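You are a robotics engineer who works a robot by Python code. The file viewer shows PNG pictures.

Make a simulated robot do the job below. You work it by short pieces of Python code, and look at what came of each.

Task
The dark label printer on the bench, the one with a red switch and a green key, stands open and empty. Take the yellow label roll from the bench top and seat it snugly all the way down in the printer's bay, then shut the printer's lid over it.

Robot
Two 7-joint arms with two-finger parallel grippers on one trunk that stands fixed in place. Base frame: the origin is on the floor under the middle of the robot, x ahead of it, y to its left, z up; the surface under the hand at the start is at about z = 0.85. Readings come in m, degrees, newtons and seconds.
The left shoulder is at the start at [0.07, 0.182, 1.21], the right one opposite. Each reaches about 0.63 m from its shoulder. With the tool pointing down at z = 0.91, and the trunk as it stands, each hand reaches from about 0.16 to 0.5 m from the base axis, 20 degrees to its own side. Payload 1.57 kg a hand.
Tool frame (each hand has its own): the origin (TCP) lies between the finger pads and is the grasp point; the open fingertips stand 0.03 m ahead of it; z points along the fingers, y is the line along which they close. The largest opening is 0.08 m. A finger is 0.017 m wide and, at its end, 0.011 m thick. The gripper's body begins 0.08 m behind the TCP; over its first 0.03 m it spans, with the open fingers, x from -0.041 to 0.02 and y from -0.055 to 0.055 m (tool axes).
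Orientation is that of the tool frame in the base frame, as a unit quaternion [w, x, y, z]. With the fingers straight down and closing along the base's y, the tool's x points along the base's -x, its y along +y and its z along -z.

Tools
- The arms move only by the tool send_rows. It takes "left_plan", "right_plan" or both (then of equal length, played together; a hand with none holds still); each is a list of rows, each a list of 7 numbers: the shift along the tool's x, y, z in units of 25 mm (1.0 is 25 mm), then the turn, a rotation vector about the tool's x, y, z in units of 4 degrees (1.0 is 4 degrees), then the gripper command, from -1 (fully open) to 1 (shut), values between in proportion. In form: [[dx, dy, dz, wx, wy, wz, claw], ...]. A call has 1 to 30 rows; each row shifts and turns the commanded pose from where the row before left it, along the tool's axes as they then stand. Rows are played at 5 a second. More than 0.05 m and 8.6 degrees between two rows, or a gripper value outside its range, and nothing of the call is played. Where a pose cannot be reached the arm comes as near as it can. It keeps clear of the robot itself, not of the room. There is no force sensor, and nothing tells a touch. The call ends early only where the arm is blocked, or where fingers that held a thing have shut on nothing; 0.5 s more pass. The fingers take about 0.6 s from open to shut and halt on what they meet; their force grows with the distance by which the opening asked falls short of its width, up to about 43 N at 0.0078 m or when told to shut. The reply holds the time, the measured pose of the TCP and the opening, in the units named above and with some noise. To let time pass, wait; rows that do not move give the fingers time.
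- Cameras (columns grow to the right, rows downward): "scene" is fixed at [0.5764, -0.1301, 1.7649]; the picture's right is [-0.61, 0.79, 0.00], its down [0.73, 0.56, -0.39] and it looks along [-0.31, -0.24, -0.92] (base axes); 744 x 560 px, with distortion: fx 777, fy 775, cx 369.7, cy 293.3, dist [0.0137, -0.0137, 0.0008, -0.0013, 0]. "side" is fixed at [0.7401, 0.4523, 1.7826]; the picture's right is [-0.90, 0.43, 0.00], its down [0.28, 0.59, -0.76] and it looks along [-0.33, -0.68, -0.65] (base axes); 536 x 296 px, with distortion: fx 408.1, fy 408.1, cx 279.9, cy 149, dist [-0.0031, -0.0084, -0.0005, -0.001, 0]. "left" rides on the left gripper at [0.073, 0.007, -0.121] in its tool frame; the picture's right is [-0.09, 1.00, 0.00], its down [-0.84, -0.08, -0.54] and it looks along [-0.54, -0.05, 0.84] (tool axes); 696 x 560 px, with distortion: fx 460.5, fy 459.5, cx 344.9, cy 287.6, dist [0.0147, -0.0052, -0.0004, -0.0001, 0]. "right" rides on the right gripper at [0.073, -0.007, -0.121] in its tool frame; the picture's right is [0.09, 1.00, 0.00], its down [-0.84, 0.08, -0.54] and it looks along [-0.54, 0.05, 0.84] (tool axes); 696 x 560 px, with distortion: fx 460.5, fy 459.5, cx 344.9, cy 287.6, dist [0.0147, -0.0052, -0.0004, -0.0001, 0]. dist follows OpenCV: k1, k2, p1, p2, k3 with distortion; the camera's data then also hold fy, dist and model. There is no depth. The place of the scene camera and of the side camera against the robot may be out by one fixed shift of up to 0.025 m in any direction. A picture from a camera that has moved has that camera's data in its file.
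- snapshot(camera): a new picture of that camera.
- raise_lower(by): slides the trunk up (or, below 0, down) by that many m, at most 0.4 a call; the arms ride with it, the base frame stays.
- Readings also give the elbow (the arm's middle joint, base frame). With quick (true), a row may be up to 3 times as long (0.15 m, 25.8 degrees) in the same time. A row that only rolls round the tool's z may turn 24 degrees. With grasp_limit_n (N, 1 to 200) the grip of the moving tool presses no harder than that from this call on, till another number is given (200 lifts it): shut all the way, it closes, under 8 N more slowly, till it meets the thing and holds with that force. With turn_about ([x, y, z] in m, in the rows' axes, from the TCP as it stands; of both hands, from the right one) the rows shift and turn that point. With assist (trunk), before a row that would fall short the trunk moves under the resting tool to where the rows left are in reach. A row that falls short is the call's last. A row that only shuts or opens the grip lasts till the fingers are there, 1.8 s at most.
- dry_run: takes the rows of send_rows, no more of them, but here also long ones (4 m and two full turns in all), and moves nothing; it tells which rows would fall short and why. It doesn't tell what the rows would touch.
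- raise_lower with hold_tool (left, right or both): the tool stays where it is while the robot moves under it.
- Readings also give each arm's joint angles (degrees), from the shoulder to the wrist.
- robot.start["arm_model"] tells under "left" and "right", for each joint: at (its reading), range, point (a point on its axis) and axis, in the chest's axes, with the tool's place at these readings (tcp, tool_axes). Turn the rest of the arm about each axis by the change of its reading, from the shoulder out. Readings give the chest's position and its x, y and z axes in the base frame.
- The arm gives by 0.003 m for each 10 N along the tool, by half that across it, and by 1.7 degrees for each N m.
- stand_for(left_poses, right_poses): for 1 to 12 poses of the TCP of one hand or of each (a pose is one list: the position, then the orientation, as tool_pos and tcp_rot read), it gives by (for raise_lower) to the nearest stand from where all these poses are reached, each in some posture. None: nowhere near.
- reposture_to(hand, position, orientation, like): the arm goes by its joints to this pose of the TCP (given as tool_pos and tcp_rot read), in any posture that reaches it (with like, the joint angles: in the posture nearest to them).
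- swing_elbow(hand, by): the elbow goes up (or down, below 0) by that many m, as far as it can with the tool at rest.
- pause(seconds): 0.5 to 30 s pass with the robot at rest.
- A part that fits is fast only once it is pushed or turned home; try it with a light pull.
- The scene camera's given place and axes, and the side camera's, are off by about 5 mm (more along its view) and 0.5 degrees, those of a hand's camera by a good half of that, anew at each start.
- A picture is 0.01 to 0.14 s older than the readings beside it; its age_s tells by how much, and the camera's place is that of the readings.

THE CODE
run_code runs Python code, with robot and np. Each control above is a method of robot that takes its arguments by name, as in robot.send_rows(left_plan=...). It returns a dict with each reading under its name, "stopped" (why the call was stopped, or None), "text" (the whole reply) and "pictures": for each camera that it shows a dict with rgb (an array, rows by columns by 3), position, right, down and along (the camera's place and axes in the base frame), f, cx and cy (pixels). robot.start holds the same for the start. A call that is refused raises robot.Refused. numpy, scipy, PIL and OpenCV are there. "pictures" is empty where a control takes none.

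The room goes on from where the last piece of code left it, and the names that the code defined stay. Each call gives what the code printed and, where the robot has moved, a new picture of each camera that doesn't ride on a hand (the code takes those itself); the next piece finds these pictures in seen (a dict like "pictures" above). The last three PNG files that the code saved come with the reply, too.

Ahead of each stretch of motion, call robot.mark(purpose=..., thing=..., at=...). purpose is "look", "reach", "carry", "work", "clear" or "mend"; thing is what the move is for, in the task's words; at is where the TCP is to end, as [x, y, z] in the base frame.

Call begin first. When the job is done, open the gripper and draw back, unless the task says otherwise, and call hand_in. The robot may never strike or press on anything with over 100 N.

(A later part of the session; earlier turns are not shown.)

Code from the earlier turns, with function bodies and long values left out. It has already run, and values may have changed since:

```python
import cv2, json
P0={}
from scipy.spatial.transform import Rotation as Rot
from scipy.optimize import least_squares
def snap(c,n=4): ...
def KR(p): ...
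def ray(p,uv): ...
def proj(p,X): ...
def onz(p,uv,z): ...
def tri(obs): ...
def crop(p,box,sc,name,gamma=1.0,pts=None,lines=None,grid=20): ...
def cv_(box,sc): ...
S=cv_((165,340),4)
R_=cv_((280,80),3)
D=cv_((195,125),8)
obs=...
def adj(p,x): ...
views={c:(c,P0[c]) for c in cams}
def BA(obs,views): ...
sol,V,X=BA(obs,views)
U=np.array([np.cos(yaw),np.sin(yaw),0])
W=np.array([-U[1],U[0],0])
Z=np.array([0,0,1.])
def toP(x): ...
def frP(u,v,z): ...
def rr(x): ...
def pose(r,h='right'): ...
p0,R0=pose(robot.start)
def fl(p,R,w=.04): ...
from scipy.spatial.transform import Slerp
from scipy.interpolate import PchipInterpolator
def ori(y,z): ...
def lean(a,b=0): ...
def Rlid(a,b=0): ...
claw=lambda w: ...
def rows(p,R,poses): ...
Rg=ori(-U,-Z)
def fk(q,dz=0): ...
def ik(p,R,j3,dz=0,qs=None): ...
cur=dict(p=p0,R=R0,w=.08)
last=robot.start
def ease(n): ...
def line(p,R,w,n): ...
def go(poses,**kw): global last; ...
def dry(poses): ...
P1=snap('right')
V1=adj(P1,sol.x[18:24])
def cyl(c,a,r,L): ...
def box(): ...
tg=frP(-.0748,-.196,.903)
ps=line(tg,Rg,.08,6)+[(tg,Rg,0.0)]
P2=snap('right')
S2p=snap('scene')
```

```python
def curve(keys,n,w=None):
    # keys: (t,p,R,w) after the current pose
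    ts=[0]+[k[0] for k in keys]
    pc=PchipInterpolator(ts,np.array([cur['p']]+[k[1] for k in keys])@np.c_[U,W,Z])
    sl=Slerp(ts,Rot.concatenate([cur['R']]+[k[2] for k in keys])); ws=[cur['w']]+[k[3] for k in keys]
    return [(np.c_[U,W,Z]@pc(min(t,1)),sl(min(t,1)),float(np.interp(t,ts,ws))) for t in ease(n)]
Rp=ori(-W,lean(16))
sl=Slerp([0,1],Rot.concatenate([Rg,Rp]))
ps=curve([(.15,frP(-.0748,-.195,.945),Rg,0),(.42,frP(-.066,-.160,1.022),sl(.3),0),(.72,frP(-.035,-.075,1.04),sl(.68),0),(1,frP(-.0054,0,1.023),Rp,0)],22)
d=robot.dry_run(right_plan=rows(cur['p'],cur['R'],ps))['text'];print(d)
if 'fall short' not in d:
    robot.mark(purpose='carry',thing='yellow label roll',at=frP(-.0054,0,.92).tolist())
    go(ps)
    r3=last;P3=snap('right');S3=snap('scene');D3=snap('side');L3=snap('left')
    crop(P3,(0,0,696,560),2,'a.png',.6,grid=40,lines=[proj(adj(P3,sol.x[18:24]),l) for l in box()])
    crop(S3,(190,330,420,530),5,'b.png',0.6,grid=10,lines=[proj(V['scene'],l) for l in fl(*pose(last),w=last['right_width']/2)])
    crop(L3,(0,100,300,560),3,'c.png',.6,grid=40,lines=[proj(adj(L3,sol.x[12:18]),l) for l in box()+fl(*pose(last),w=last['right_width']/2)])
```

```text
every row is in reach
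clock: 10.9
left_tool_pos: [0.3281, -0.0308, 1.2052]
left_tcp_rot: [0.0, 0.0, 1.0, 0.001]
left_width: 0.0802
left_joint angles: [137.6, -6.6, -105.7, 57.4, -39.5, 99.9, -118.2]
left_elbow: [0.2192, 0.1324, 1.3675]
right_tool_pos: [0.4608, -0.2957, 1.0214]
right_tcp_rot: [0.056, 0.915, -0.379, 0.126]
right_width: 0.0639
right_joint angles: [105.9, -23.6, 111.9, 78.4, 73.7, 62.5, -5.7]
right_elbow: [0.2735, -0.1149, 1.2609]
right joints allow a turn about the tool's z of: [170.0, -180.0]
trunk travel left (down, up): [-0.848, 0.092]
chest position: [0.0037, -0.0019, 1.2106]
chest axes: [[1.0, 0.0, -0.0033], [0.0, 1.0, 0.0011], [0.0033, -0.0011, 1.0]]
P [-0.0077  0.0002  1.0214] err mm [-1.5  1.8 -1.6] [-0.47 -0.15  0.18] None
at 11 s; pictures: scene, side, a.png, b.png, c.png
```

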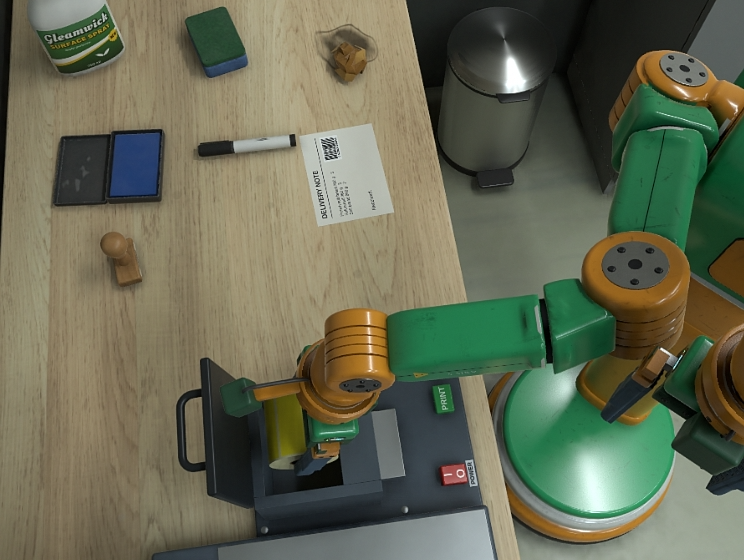

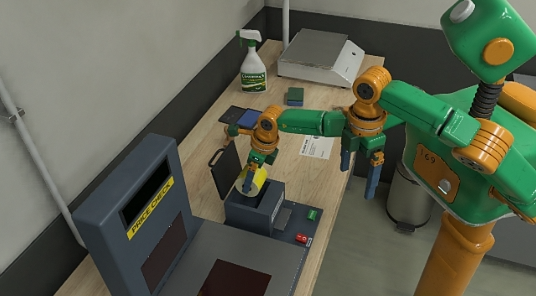

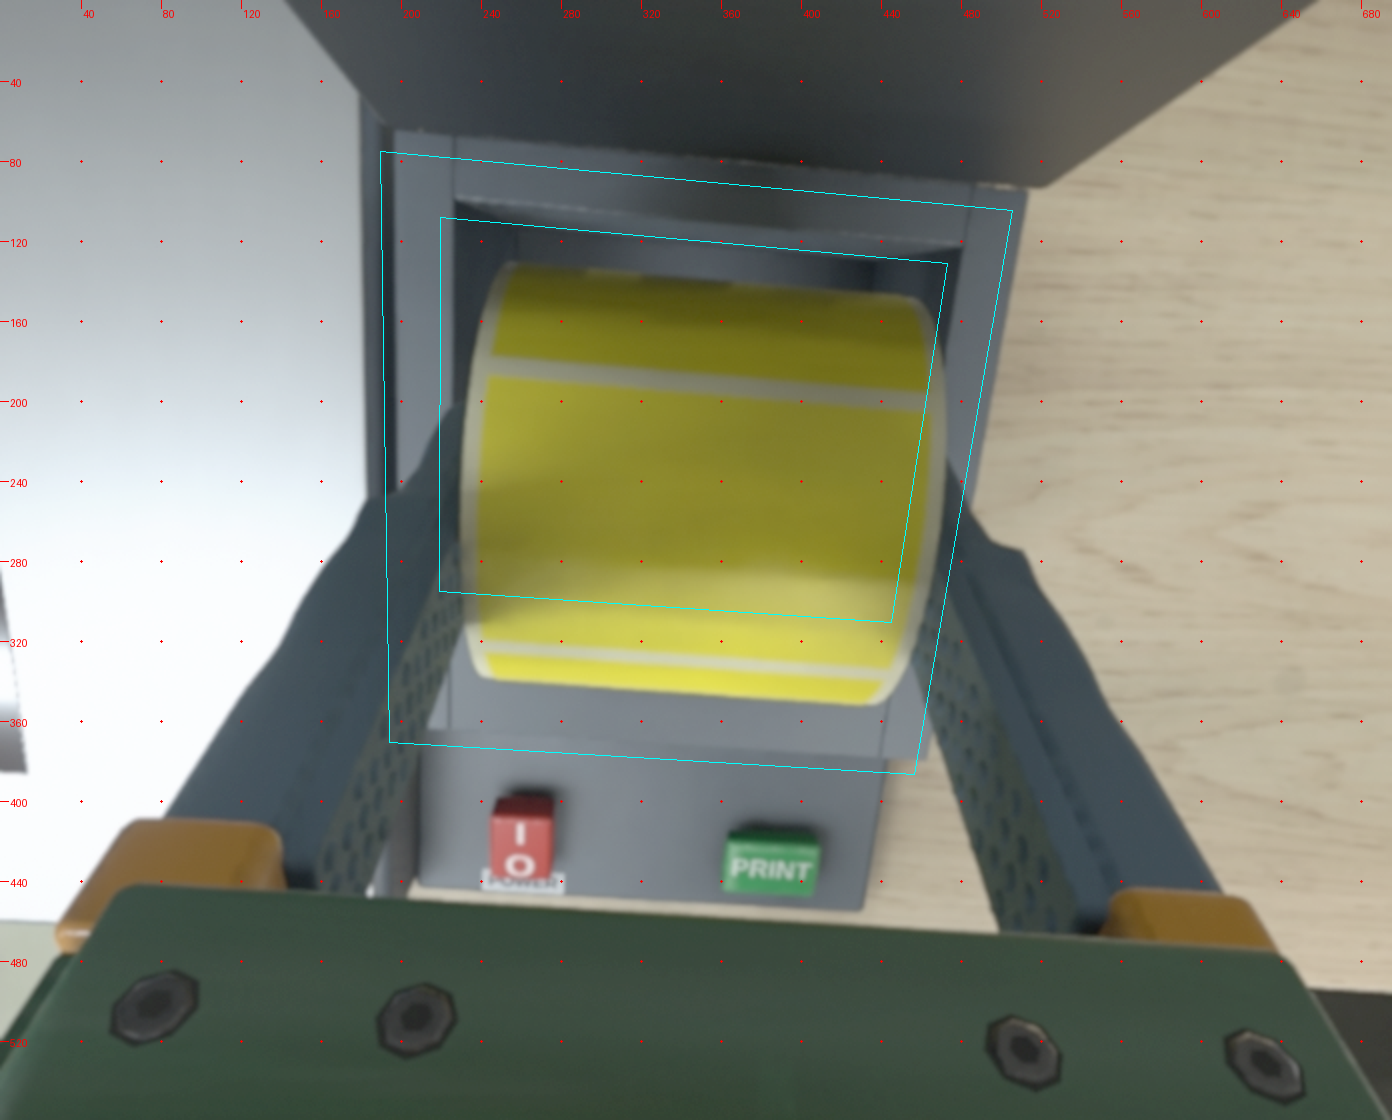

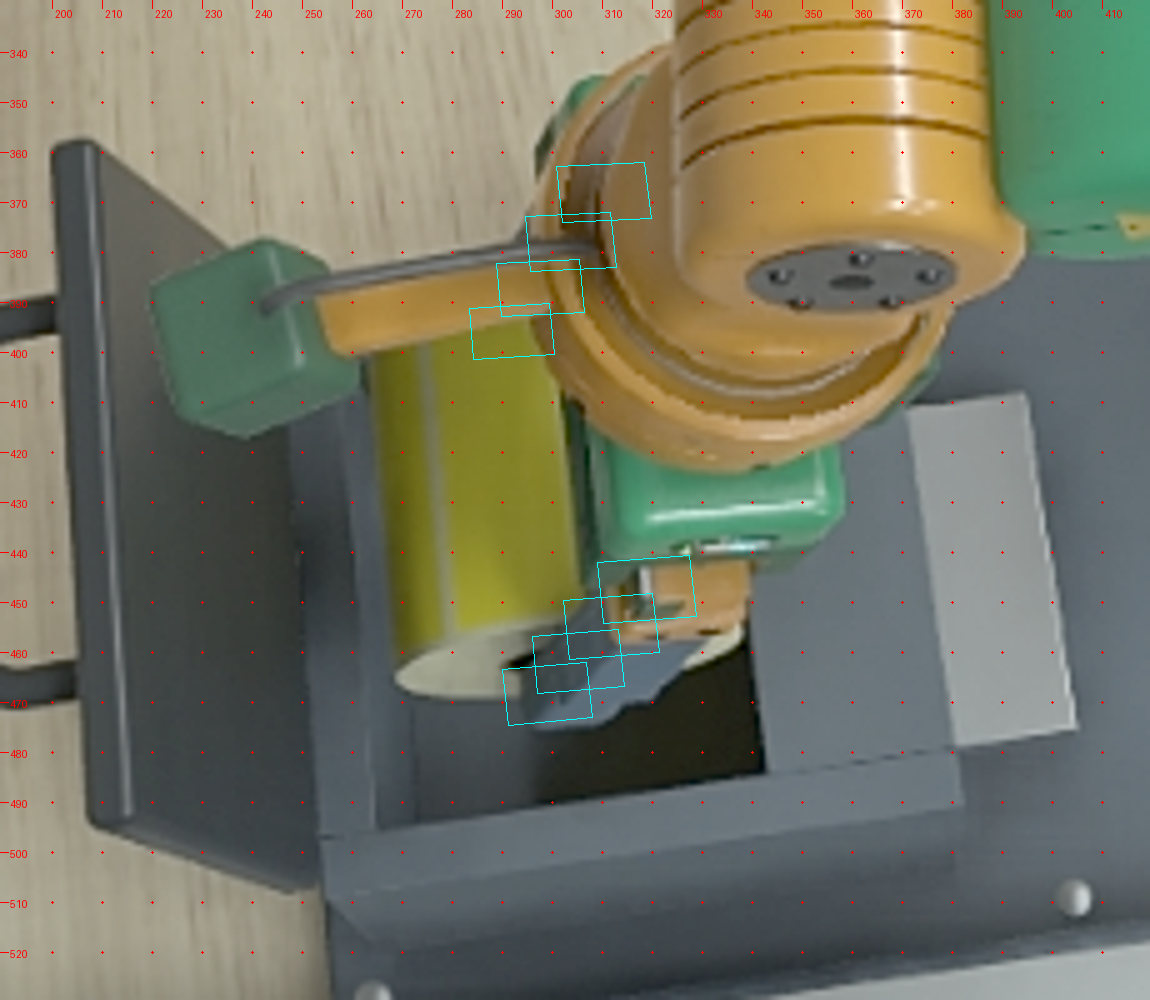

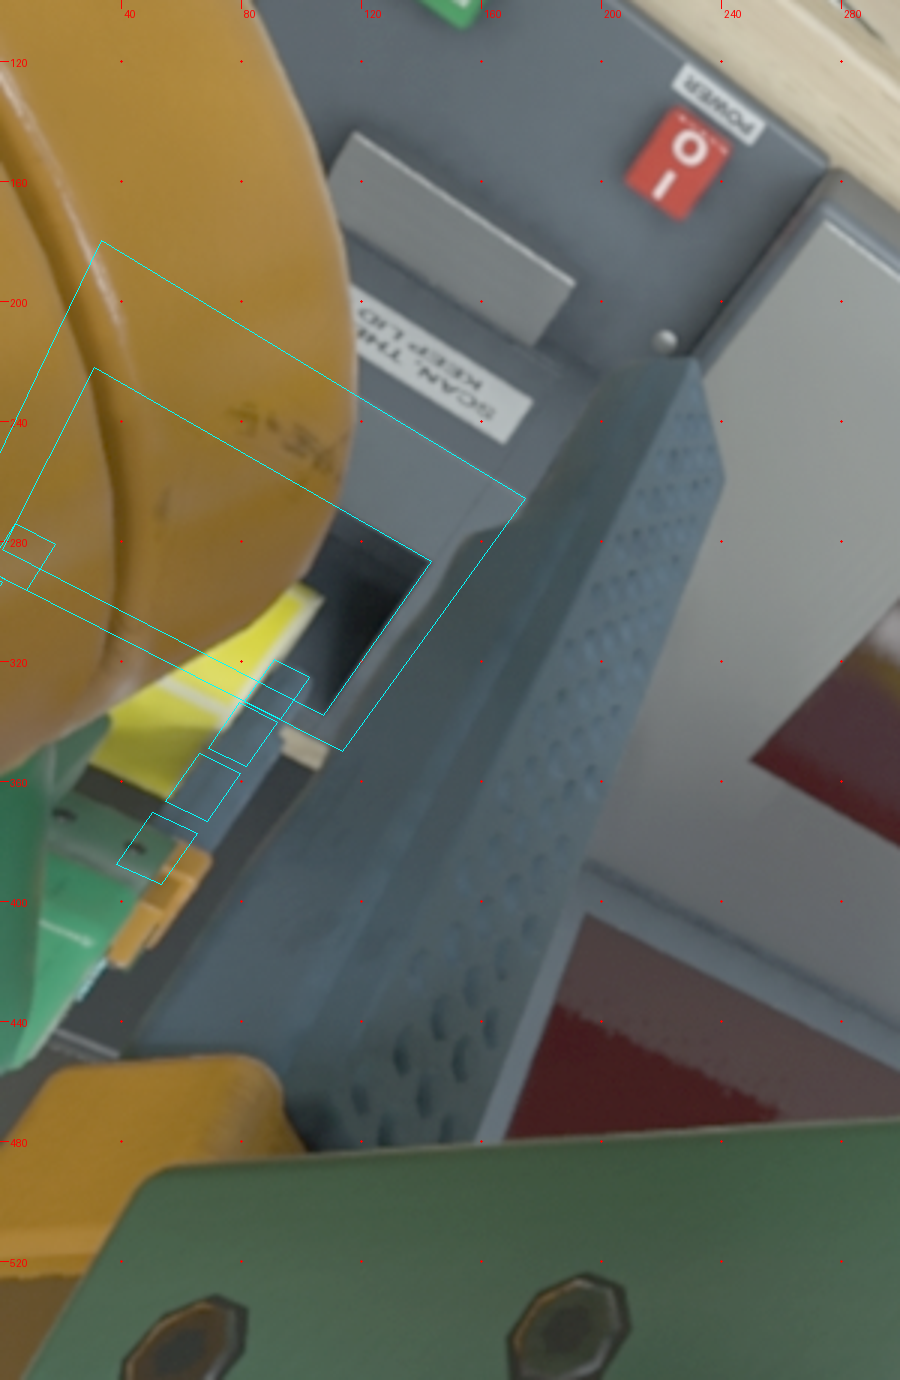

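```python
H=cv_((0,0),2)
views.update(r1=('right',P1),r2=('right',P2),r3=('right',P3))
obs['s1'].update(r1=H(742,687),r2=H(760,869)); obs['t1'].update(r1=H(745,793))
obs['bBR']['r3']=H(964,246);obs['bBL']['r3']=H(455,198);obs['oBR']['r3']=H(1029,191);obs['oFR']['r3']=H(927,760);obs['O']['r3']=H(520,865)
sol,V,X=BA(obs,views)
print(sol.cost,sol.x[:24].reshape(4,6),sol.x[24:27])
for n in X: print(n,toP(X[n]),{v:tuple(np.round(proj(V[v],X[n])[0]-uv,1).tolist()) for v,uv in obs[n].items() if v[0]=='r'})
print('bay centre',toP(np.mean([X[k] for k in['bBR','bFR','bFL','bBL']],0)))
# roll in view r3
def fitroll(Vw,a,c0):
    sil=[H(540,264),H(890,294),H(520,682),H(850,703)]; ends=[(H(462,520),-1),(H(947,440),1),(H(470,400),-1),(H(936,560),1)]
    def f(x):
        c=x[:3];r=[]
        for uv in sil:
            o,d=ray(Vw,uv);n=np.cross(d,a);n/=np.linalg.norm(n);r.append(abs((c-o)@n)-x[3])
        for uv,s_ in ends:
            o,d=ray(Vw,uv);e=c+s_*a*.0325;pt=o+d*((e-o)@a)/(d@a);r.append((np.linalg.norm(pt-e)-x[3])*.25)
        return np.array(r)*1000
    s_=least_squares(f,np.r_[c0,.0344],x_scale=.001);return s_.x,s_.fun
p3,R3=pose(r3)
x,e=fitroll(V['r3'],R3.apply([0,1,0]),p3+R3.apply([0,0,.016]));print('roll',toP(x[:3]),x[3],e,'in tool',R3.inv().apply(x[:3]-p3))
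crop(P3,(0,0,696,560),2,'a.png',.6,grid=40,lines=[proj(V['r3'],l) for l in fl(p3,R3,.0325)])
crop(S3,(190,330,420,530),5,'b.png',0.6,grid=10,lines=[proj(V['scene'],l) for l in fl(p3,R3,.0325)+cyl(x[:3],W,x[3],.065)])
```

```text
13.28891299604474 [[ 0.0003 -0.0033 -0.0004 -0.006  -0.0034 -0.0026]
 [-0.001   0.0011 -0.0015  0.0012  0.0029 -0.    ]
 [-0.0021  0.001   0.0032  0.002   0.0004  0.0023]
 [-0.0005 -0.0001  0.0002  0.0014  0.0037  0.0026]] [-0.0067 -0.0045  0.0078]
bBR [ 0.0433 -0.0536  0.9532] {'right': (1.5, -0.6), 'r3': (0.2, -0.1)}
bFR [-0.0376 -0.0531  0.9535] {'right': (0.2, -0.3)}
bFL [-0.0371  0.052   0.9533] {'right': (-0.2, 0.3)}
bBL [0.0435 0.0524 0.9528] {'right': (-0.5, 0.2), 'r3': (-0.2, -0.0)}
oBR [ 0.055  -0.0652  0.9528] {'right': (-0.5, 0.1), 'r3': (-0.1, 0.1)}
oFR [-0.0767 -0.0652  0.9531] {'right': (0.4, 0.1), 'r3': (-0.1, -0.2)}
oFL [-0.0771  0.0641  0.953 ] {}
oBL [0.0552 0.0644 0.9534] {'right': (0.1, -0.0)}
s1 [-0.103  -0.076   0.8618] {'right': (-0.5, 0.3), 'r1': (0.1, -0.0), 'r2': (-0.1, 0.1)}
s2 [-0.1024  0.0745  0.8614] {}
t1 [-0.1081 -0.0403  0.8739] {'right': (-0.4, 0.1), 'r1': (0.4, -0.0)}
t2 [-0.1083  0.0396  0.8751] {'right': (0.0, -0.7)}
O [-0.1714  0.0451  0.8714] {'right': (-0.2, -0.1), 'r3': (0.1, 0.1)}
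fBR [ 0.042  -0.0529  0.8702] {}
sc [-0.1876  0.0903  0.8935] {'right': (0.3, 0.2)}
st1 [-0.0417 -0.1839  0.9149] {'right': (-0.1, 0.0)}
st2 [-0.1027 -0.184   0.9152] {'right': (0.1, -0.1)}
bay centre [ 0.0031 -0.0006  0.9532]
roll [-0.0032  0.0004  1.0009] 0.03481946709591007 [-0.241   0.2435  0.3104 -0.3102 -0.0204 -0.0414  0.0168  0.0342] in tool [-0.0012 -0.0004  0.021 ]
at 11 s; pictures: a.png, b.png
```

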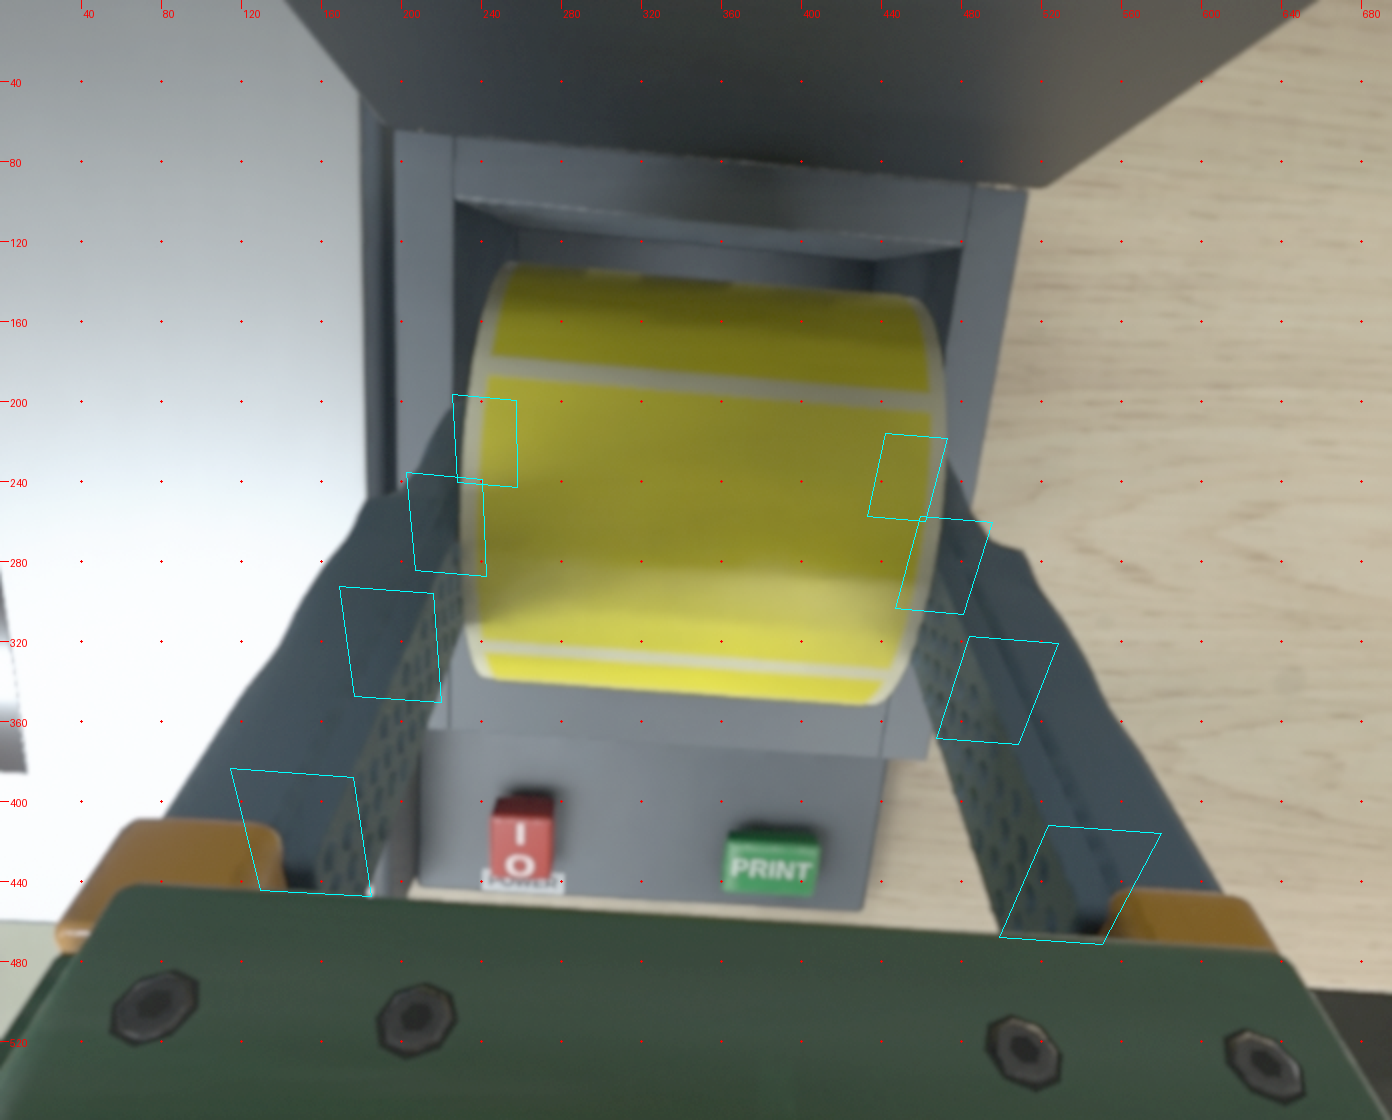

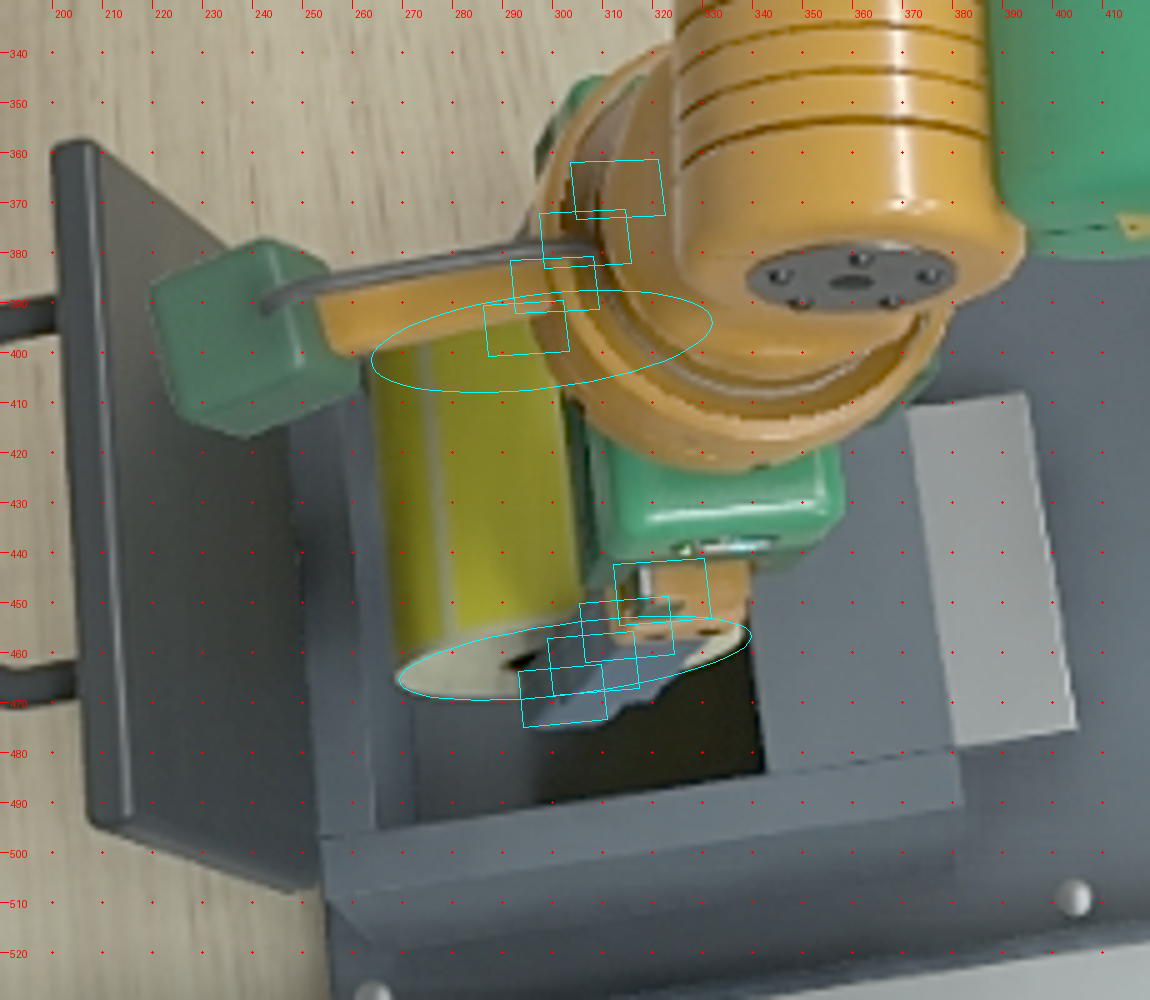

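```python
ps=curve([(.2,frP(-.0012,-.0005,1.0),Rp,0),(1,frP(-.0012,-.0005,.921),Rp,0)],14)
d=robot.dry_run(right_plan=rows(cur['p'],cur['R'],ps))['text'];print(d)
def look(tag=None):
    global Pn,Sn,Vn,Dn
    Pn=snap('right');Sn=snap('scene');Dn=snap('side');Vn=adj(Pn,sol.x[18:24])
def box():
    return [np.array([frP(u+.0031,v-.0006,z) for u,v in[(a,b),(a,-b),(c,-b),(c,b),(a,b)]]) for a,b,c,z in[(.0404,.0528,-.0404,.9532),(.0518,.0646,-.08,.9532)]]
if 'fall short' not in d:
    robot.mark(purpose='carry',thing='yellow label roll',at=ps[-1][0].tolist())
    go(ps); look(); r4=last;P4=Pn
    crop(Pn,(0,0,696,560),2,'a.png',.6,grid=40,lines=[proj(Vn,l) for l in box()])
    crop(Sn,(190,330,420,530),5,'b.png',0.6,grid=10)
```

```text
every row is in reach
clock: 14.0
left_tool_pos: [0.3276, -0.0306, 1.2053]
left_tcp_rot: [0.0, 0.0, 1.0, 0.001]
left_width: 0.0802
left_joint angles: [137.5, -6.7, -105.8, 57.2, -39.6, 99.9, -118.3]
left_elbow: [0.2194, 0.1342, 1.3651]
right_tool_pos: [0.4631, -0.2993, 0.9207]
right_tcp_rot: [0.052, 0.915, -0.379, 0.129]
right_width: 0.0639
right_joint angles: [91.1, -19.0, 116.7, 71.5, 82.0, 49.5, -6.0]
right_elbow: [0.2847, -0.1291, 1.2026]
right joints allow a turn about the tool's z of: [170.0, -180.0]
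trunk travel left (down, up): [-0.848, 0.092]
chest position: [0.0033, -0.0007, 1.21]
chest axes: [[1.0, -0.0001, -0.0024], [0.0001, 1.0, 0.0008], [0.0024, -0.0008, 1.0]]
P [-0.0036 -0.0007  0.9207] err mm [-1.8  1.5 -0.3] [ 0.08 -0.01  0.26] None
at 14 s; pictures: scene, side, a.png, b.png
```

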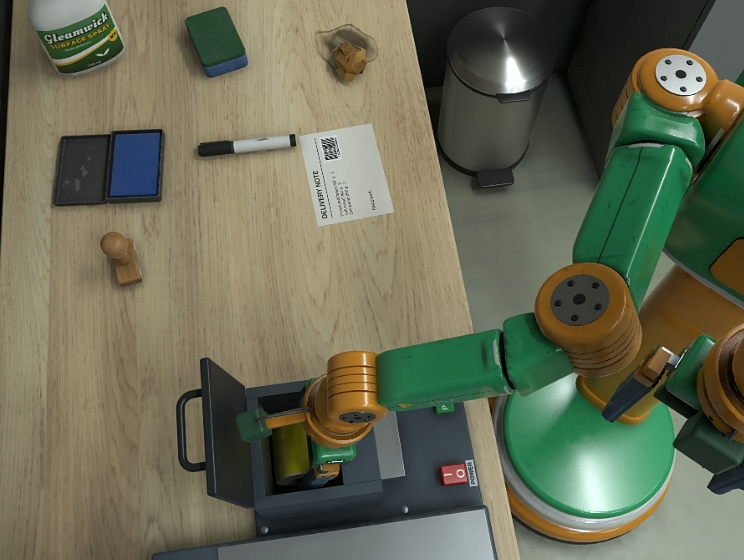

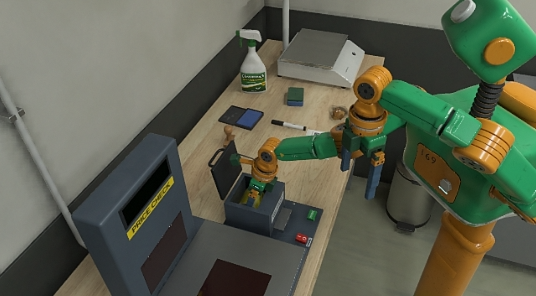

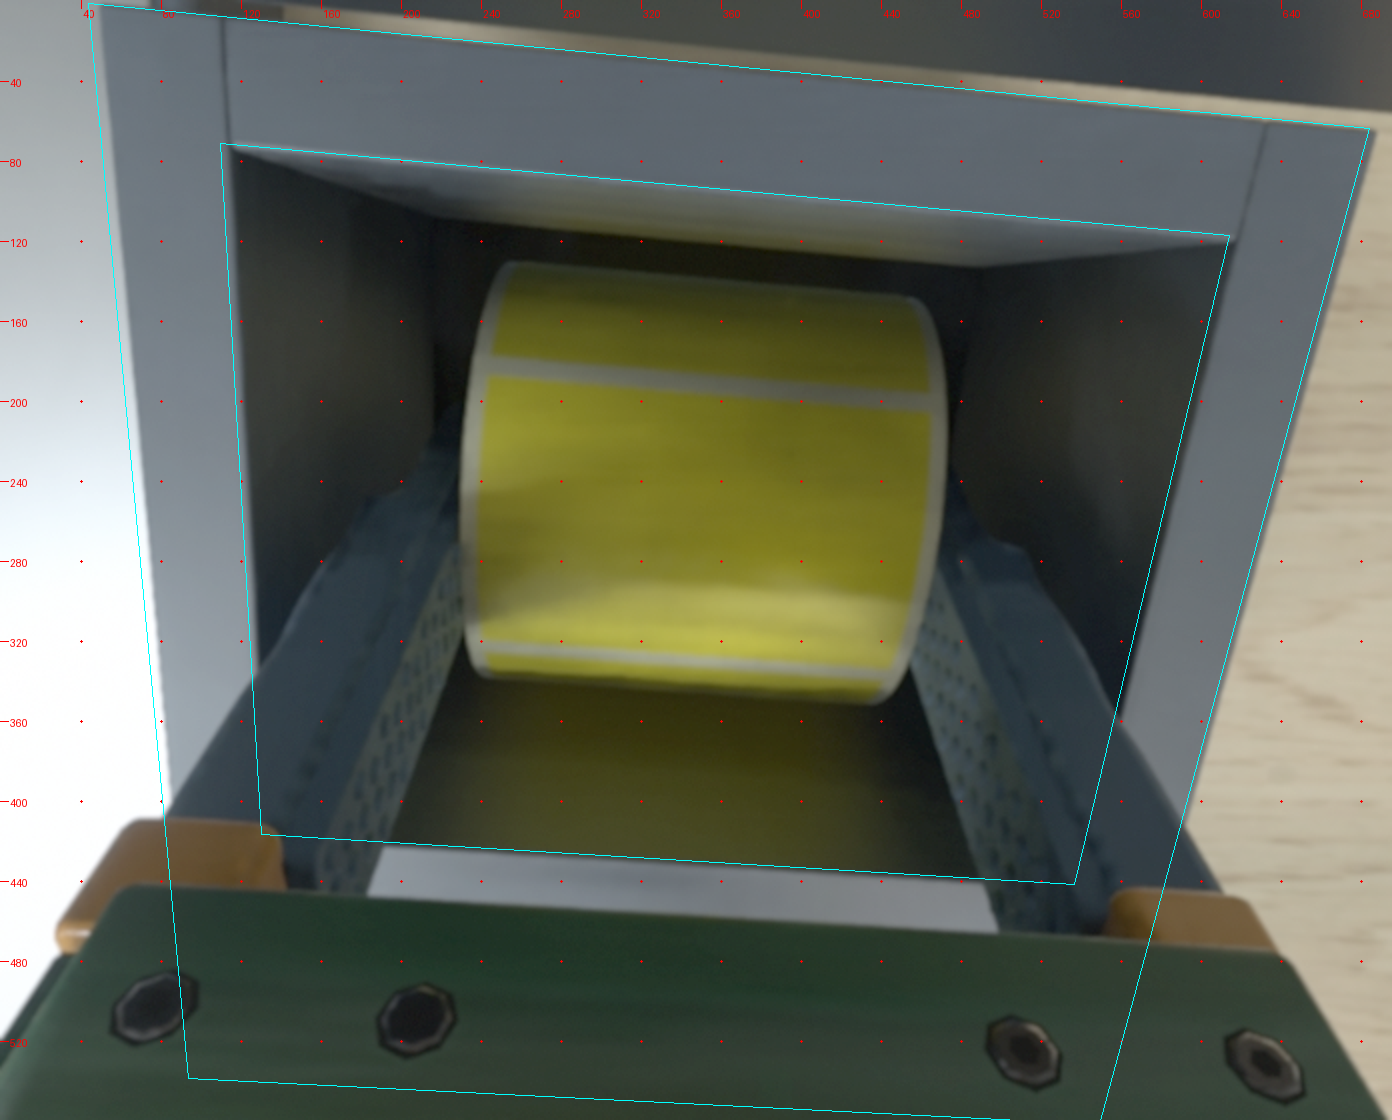

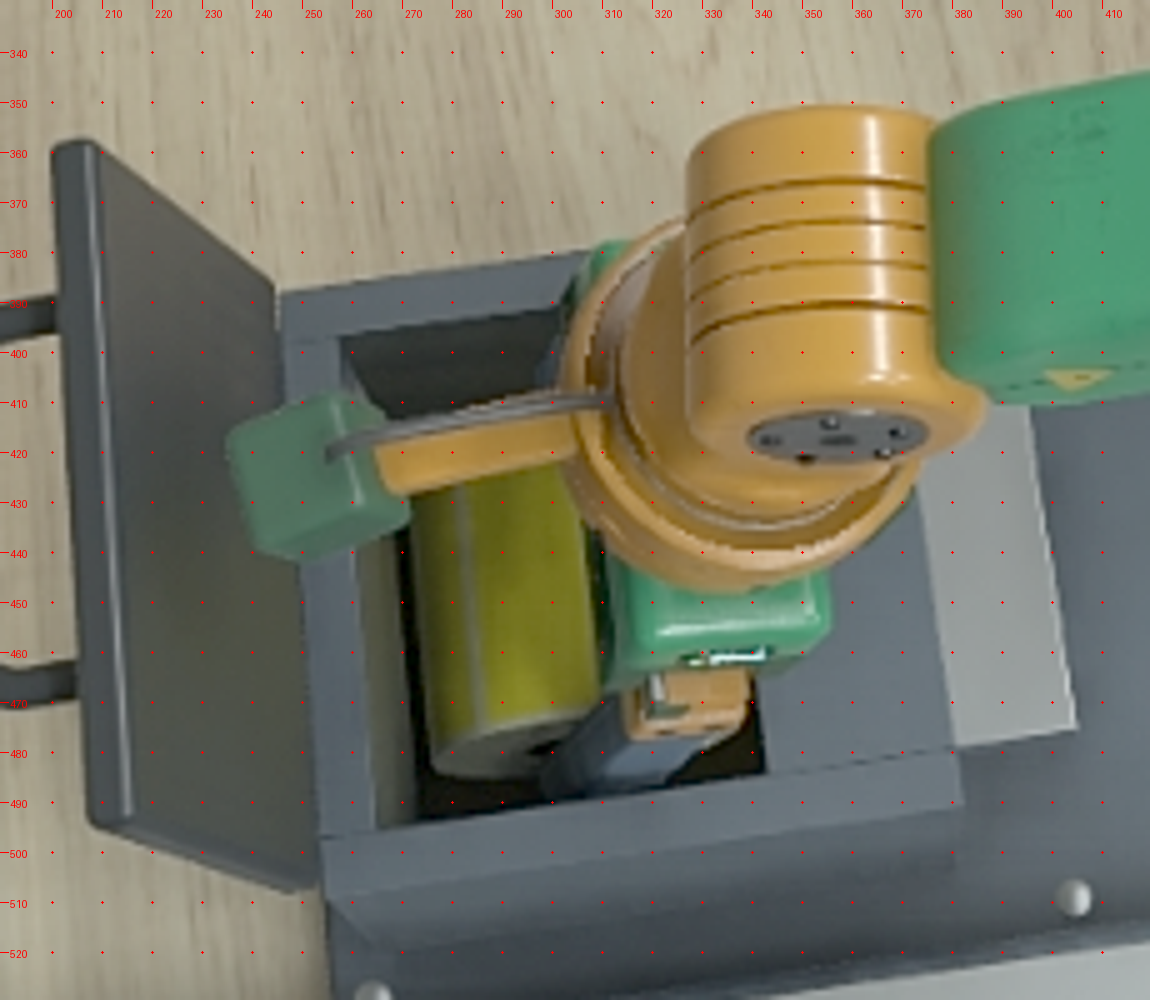

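```python
views.update(r4=('right',P4))
obs['bBR']['r4']=H(1237,240);obs['bBL']['r4']=H(229,146);obs['oBR']['r4']=H(1377,131);obs['fBR']['r4']=H(982,268);obs['fBR']['r3']=H(876,261)
obs['fBL']=dict(right=R_(374,772),r4=H(433,216),r3=H(517,228))
obs['st1'].update(r1=H(532,435));obs['st2'].update(r1=H(816,459))
sol,V,X=BA(obs,views)
print(sol.cost,sol.x[18:24])
for n in ['bBR','bBL','bFR','bFL','oBR','oFR','fBR','fBL','st1','st2']: print(n,toP(X[n]),{v:tuple(np.round(proj(V[v],X[n])[0]-uv,1).tolist()) for v,uv in obs[n].items() if v[0]=='r'})
p4,R4=pose(r4)
x,e=fitroll(V['r4'],R4.apply([0,1,0]),p4+R4.apply([0,0,.016]));print('roll',toP(x[:3]),x[3],'bottom',x[2]-x[3])
so=least_squares(rr,[-.19,.885,.032,0],x_scale=.001); print(so.x)
for z in(.866,.87,.874): print(z,toP(onz(V['r4'],H(433,216),z)),toP(onz(V['r4'],H(982,268),z)))
print(toP(onz(V['r4'],H(229,146),.9532)),toP(onz(V['r4'],H(1237,240),.9532)))
```

```text
22.90456358260564 [-0.0023 -0.001   0.0012  0.0034 -0.0009  0.0025]
bBR [ 0.0434 -0.0528  0.9524] {'right': (1.8, -0.4), 'r3': (0.7, -0.0), 'r4': (-0.1, -0.0)}
bBL [0.0435 0.0529 0.9514] {'right': (-0.6, -0.5), 'r3': (0.8, 0.1), 'r4': (-0.5, -0.1)}
bFR [-0.0373 -0.0526  0.9525] {'right': (0.2, -0.3)}
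bFL [-0.0371  0.0526  0.9526] {'right': (-0.1, 0.2)}
oBR [ 0.055  -0.0644  0.9525] {'right': (-0.1, 0.6), 'r3': (0.8, 0.3), 'r4': (-0.2, -0.1)}
oFR [-0.0766 -0.0646  0.9522] {'right': (0.7, 0.3), 'r3': (0.1, -0.3)}
fBR [ 0.0428 -0.0528  0.869 ] {'r4': (-0.4, 0.1), 'r3': (0.2, -0.0)}
fBL [0.0429 0.0522 0.8701] {'right': (-0.8, -0.2), 'r4': (-0.8, 0.4), 'r3': (1.1, -0.5)}
st1 [-0.0414 -0.1835  0.9143] {'right': (0.0, 0.1), 'r1': (-0.0, -0.1)}
st2 [-0.102  -0.1836  0.914 ] {'right': (-0.0, 0.2), 'r1': (0.2, -0.1)}
roll [0.0011 0.0001 0.8994] 0.03481272170586498 bottom 0.8645386333905141
[-0.1957  0.8827  0.0345  0.0024]
0.866 [0.0433 0.0529 0.866 ] [ 0.043  -0.0539  0.866 ]
0.87 [0.0431 0.0519 0.87  ] [ 0.0428 -0.0526  0.87  ]
0.874 [0.0429 0.051  0.874 ] [ 0.0426 -0.0513  0.874 ]
[0.0433 0.0521 0.9532] [ 0.0434 -0.0524  0.9532]
at 14 s; pictures: none, as the robot has not moved
```

```python
tg=frP(-.0012,-.0005,.918)
robot.mark(purpose='work',thing='yellow label roll',at=tg.tolist())
go(line(tg,Rp,0,2)); look()
for nm,bx in dict(roll=(250,160,450,345),rimL=(90,50,150,110),rimR=(590,90,650,150)).items():
    g=lambda p:cv2.cvtColor(p['rgb'],cv2.COLOR_RGB2GRAY)[bx[1]:bx[3],bx[0]:bx[2]].astype(np.float32)
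    print(nm,cv2.findTransformECC(g(P4),g(Pn),np.eye(2,3,dtype=np.float32),cv2.MOTION_TRANSLATION)[1][:,2])
Vq=dict(V['r4']);Vq['position']=Vq['position']-[0,0,.003]
print('if free',proj(Vq,[X['bBL'],X['bBR']])-proj(V['r4'],[X['bBL'],X['bBR']]))
# lid geometry with the new calibration
for n,o in {'TRi':dict(scene=S(177,73),side=D(309,121),right=R_(66,1075)),'TLi':dict(scene=S(205,619),side=D(143,366)),
 'BRi':dict(scene=S(321,187),side=D(377,357),right=R_(142,760),r3=H(1045,188)),'BLi':dict(scene=S(355,668),side=D(224,603),right=R_(393,990),r3=H(385,127)),
 'TRo':dict(scene=S(141,76),right=R_(48,1085)),
 'hR':dict(scene=S(146,211),side=D(238,196)),'hL':dict(scene=S(162,503),side=D(155,332)),
 'hcR':dict(scene=S(78,232),side=D(196,200)),'hcL':dict(scene=S(82,500),side=D(115,320))}.items():
    x,e=tri([(V[c],np.array(uv)) for c,uv in o.items()]); print(n,toP(x),e)
for uv in [(176,410),(184,410),(178,452),(186,452)]: print(toP(onz(V['scene'],uv,1.053)))
```

```text
clock: 14.7
left_tool_pos: [0.3269, -0.03, 1.2061]
left_tcp_rot: [0.0, 0.0, 1.0, 0.0]
left_width: 0.0802
left_joint angles: [137.4, -6.8, -105.9, 57.1, -39.6, 99.9, -118.5]
left_elbow: [0.2189, 0.1381, 1.3653]
right_tool_pos: [0.4628, -0.299, 0.9206]
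right_tcp_rot: [0.053, 0.914, -0.38, 0.131]
right_width: 0.0639
right_joint angles: [90.8, -19.0, 116.6, 71.3, 82.1, 49.1, -5.9]
right_elbow: [0.2828, -0.1288, 1.2004]
right joints allow a turn about the tool's z of: [170.0, -180.0]
trunk travel left (down, up): [-0.848, 0.092]
chest position: [0.0006, -0.0005, 1.2107]
chest axes: [[1.0, -0.0001, -0.001], [0.0001, 1.0, 0.0001], [0.001, -0.0001, 1.0]]
P [-0.004  -0.0007  0.9206] err mm [-2.1  1.8  2.6] [0.04 0.25 0.41] None
roll [ 1.0608 -0.0776]
rimL [ 0.1208 -1.9258]
rimR [ 0.0696 -1.9238]
if free [[-6.9305 -2.34  ]
 [ 8.5706 -0.8298]]
TRi [ 0.0737 -0.0639  1.0701] [array([-1. , -1.2]), array([0.2, 0.4]), array([0.7, 0.7])]
TLi [0.0738 0.0657 1.0707] [array([-0.1,  0.1]), array([ 0.1, -0. ])]
BRi [ 0.0549 -0.0631  0.9645] [array([-0.7, -0.3]), array([0.2, 0.1]), array([0.8, 0.1]), array([ 1.3, -1.4])]
BLi [0.0553 0.0643 0.9643] [array([-0.2,  0.1]), array([0.7, 0. ]), array([-0. , -0.2]), array([-2.3, -4.6])]
TRo [ 0.0813 -0.0634  1.0683] [array([0.4, 0.1]), array([-0.5,  0.2])]
hR [ 0.0853 -0.0319  1.0601] [array([-1.7,  1.1]), array([ 0.7, -0.1])]
hL [0.0851 0.036  1.056 ] [array([-0.8,  0.5]), array([ 0.3, -0. ])]
hcR [ 0.1021 -0.0312  1.0541] [array([-1.1,  0.7]), array([ 0.5, -0. ])]
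hcL [0.1034 0.0315 1.0519] [array([-0.1,  0. ]), array([ 0.1, -0. ])]
[ 0.1092 -0.0209  1.053 ]
[ 0.1018 -0.0199  1.053 ]
[0.1089 0.0193 1.053 ]
[0.1016 0.0203 1.053 ]
at 15 s; pictures: scene, side
```

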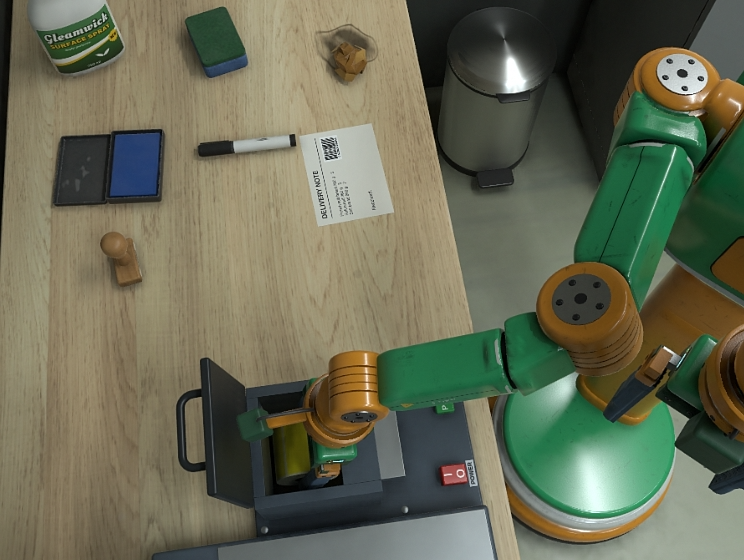

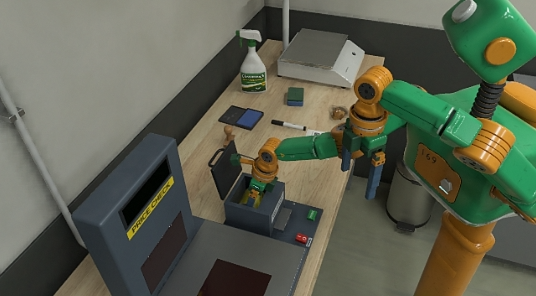

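```python
HG=np.array([.058,.958])
def lidpt(th,r,n):
    t=np.radians(th); return HG+r*np.array([-np.cos(t),np.sin(t)])+n*np.array([np.sin(t),np.cos(t)])
def cage(th,al,d,w,gap=0,b=15,v=0):
    a=np.radians(al);br=np.radians(b);zt=np.array([np.sin(a),-np.cos(a)]);yt=np.array([-np.cos(a),-np.sin(a)])
    T=lidpt(th,.1013,.0303)-(.004+gap)*yt+d*zt
    c=T+w/2*yt-(.03*np.cos(br)+.007*abs(np.sin(br)))*zt
    return (frP(c[0],v-.015*np.sin(br),c[1]),Rlid(al,b),w)
for b in (0,10,20):
  for a0,a1 in ((20,20),(20,26),(18,12)):
    ps=[(frP(-.004,-.0005,1.0),Rp,.069),(frP(0,-.01,1.10),Slerp([0,1],Rot.concatenate([Rp,Rlid(a0,b)]))(.6),.069),cage(100,a0,-.033,.062,.007,b),cage(100,a0,.012,.062,.007,b)]
    ps+=[cage(th,a0+(a1-a0)*(100-th)/88,d,.046,0,b) for th,d in((85,.012),(70,.012),(55,.014),(40,.019),(25,.026),(12,.028))]+[cage(0,3,.026,.046,.003,b)]
    print(b,a0,a1,end=' ');dry(ps)
```

```text
0 20 20 every row is in reach
0 20 26 every row is in reach
0 18 12 right hand would fall short: row 4 (row 4: the arm is stretched; short by 0.023 m and 0.0 degrees; another posture of the arm reaches the last pose; with assist the robot looks for a place from which the rows are in reach)
10 20 20 every row is in reach
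10 20 26 every row is in reach
10 18 12 every row is in reach
20 20 20 every row is in reach
20 20 26 every row is in reach
20 18 12 every row is in reach
at 15 s; pictures: scene, side
```

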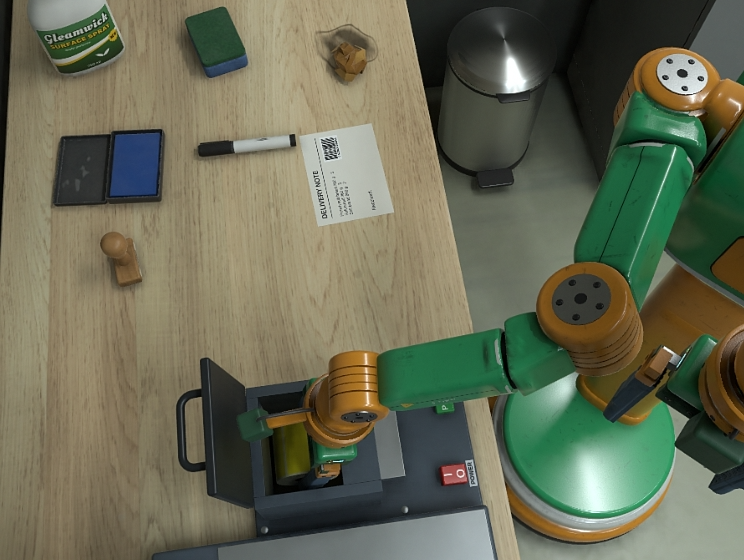

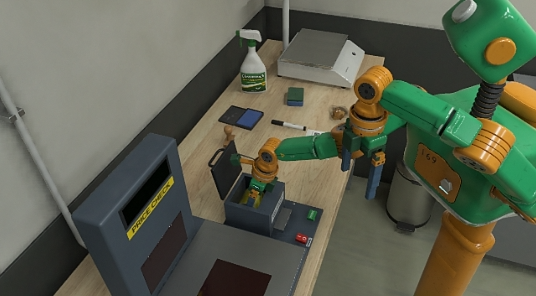

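```python
up=frP(-.004,-.0005,1.005)
robot.mark(purpose='clear',thing='yellow label roll',at=up.tolist())
tg=frP(-.002,-.0005,.9215)
go([(tg,Rp,0),(tg,Rp,.0695)])
if last['right_width']>.0665:
    go(line(up,Rp,.0695,7)); look()
    crop(Pn,(0,0,696,560),2,'a.png',.6,grid=40,lines=[proj(Vn,l) for l in box()+cyl(frP(.001,0,.903),W,.0346,.065)])
```

```text
clock: 15.7
left_tool_pos: [0.328, -0.0295, 1.2054]
left_tcp_rot: [0.0, -0.001, 1.0, 0.001]
left_width: 0.0802
left_joint angles: [137.6, -6.7, -105.7, 57.3, -39.5, 99.9, -118.3]
left_elbow: [0.2193, 0.1356, 1.3644]
right_tool_pos: [0.4623, -0.2965, 0.9203]
right_tcp_rot: [0.052, 0.916, -0.376, 0.128]
right_width: 0.069
right_joint angles: [91.1, -19.3, 117.0, 72.1, 82.4, 49.2, -6.9]
right_elbow: [0.2848, -0.1276, 1.2014]
right joints allow a turn about the tool's z of: [170.0, -180.0]
trunk travel left (down, up): [-0.848, 0.092]
chest position: [0.0034, -0.0007, 1.2099]
chest axes: [[1.0, 0.0002, -0.0028], [-0.0002, 1.0, 0.001], [0.0028, -0.001, 1.0]]
P [-0.0061  0.0007  0.9203] err mm [-2.   3.8 -1.2] [ 0.09 -0.11 -0.1 ] None
clock: 17.5
left_tool_pos: [0.3283, -0.0296, 1.2052]
left_tcp_rot: [0.0, 0.0, 1.0, 0.001]
left_width: 0.0802
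left_joint angles: [137.6, -6.7, -105.8, 57.4, -39.6, 99.9, -118.3]
left_elbow: [0.2179, 0.1341, 1.3665]
right_tool_pos: [0.4604, -0.2979, 1.0019]
right_tcp_rot: [0.052, 0.916, -0.376, 0.128]
right_width: 0.069
right_joint angles: [104.2, -22.4, 114.4, 78.5, 75.0, 58.8, -7.1]
right_elbow: [0.276, -0.1198, 1.2527]
right joints allow a turn about the tool's z of: [180.0, -180.0]
trunk travel left (down, up): [-0.848, 0.092]
chest position: [0.0036, -0.0006, 1.2102]
chest axes: [[1.0, 0.0, -0.003], [0.0, 1.0, 0.0009], [0.003, -0.0009, 1.0]]
P [-0.0065 -0.0016  1.0019] err mm [-2.5  1.  -3.1] [ 0.09 -0.11 -0.1 ] None
at 18 s; pictures: scene, side, a.png
```

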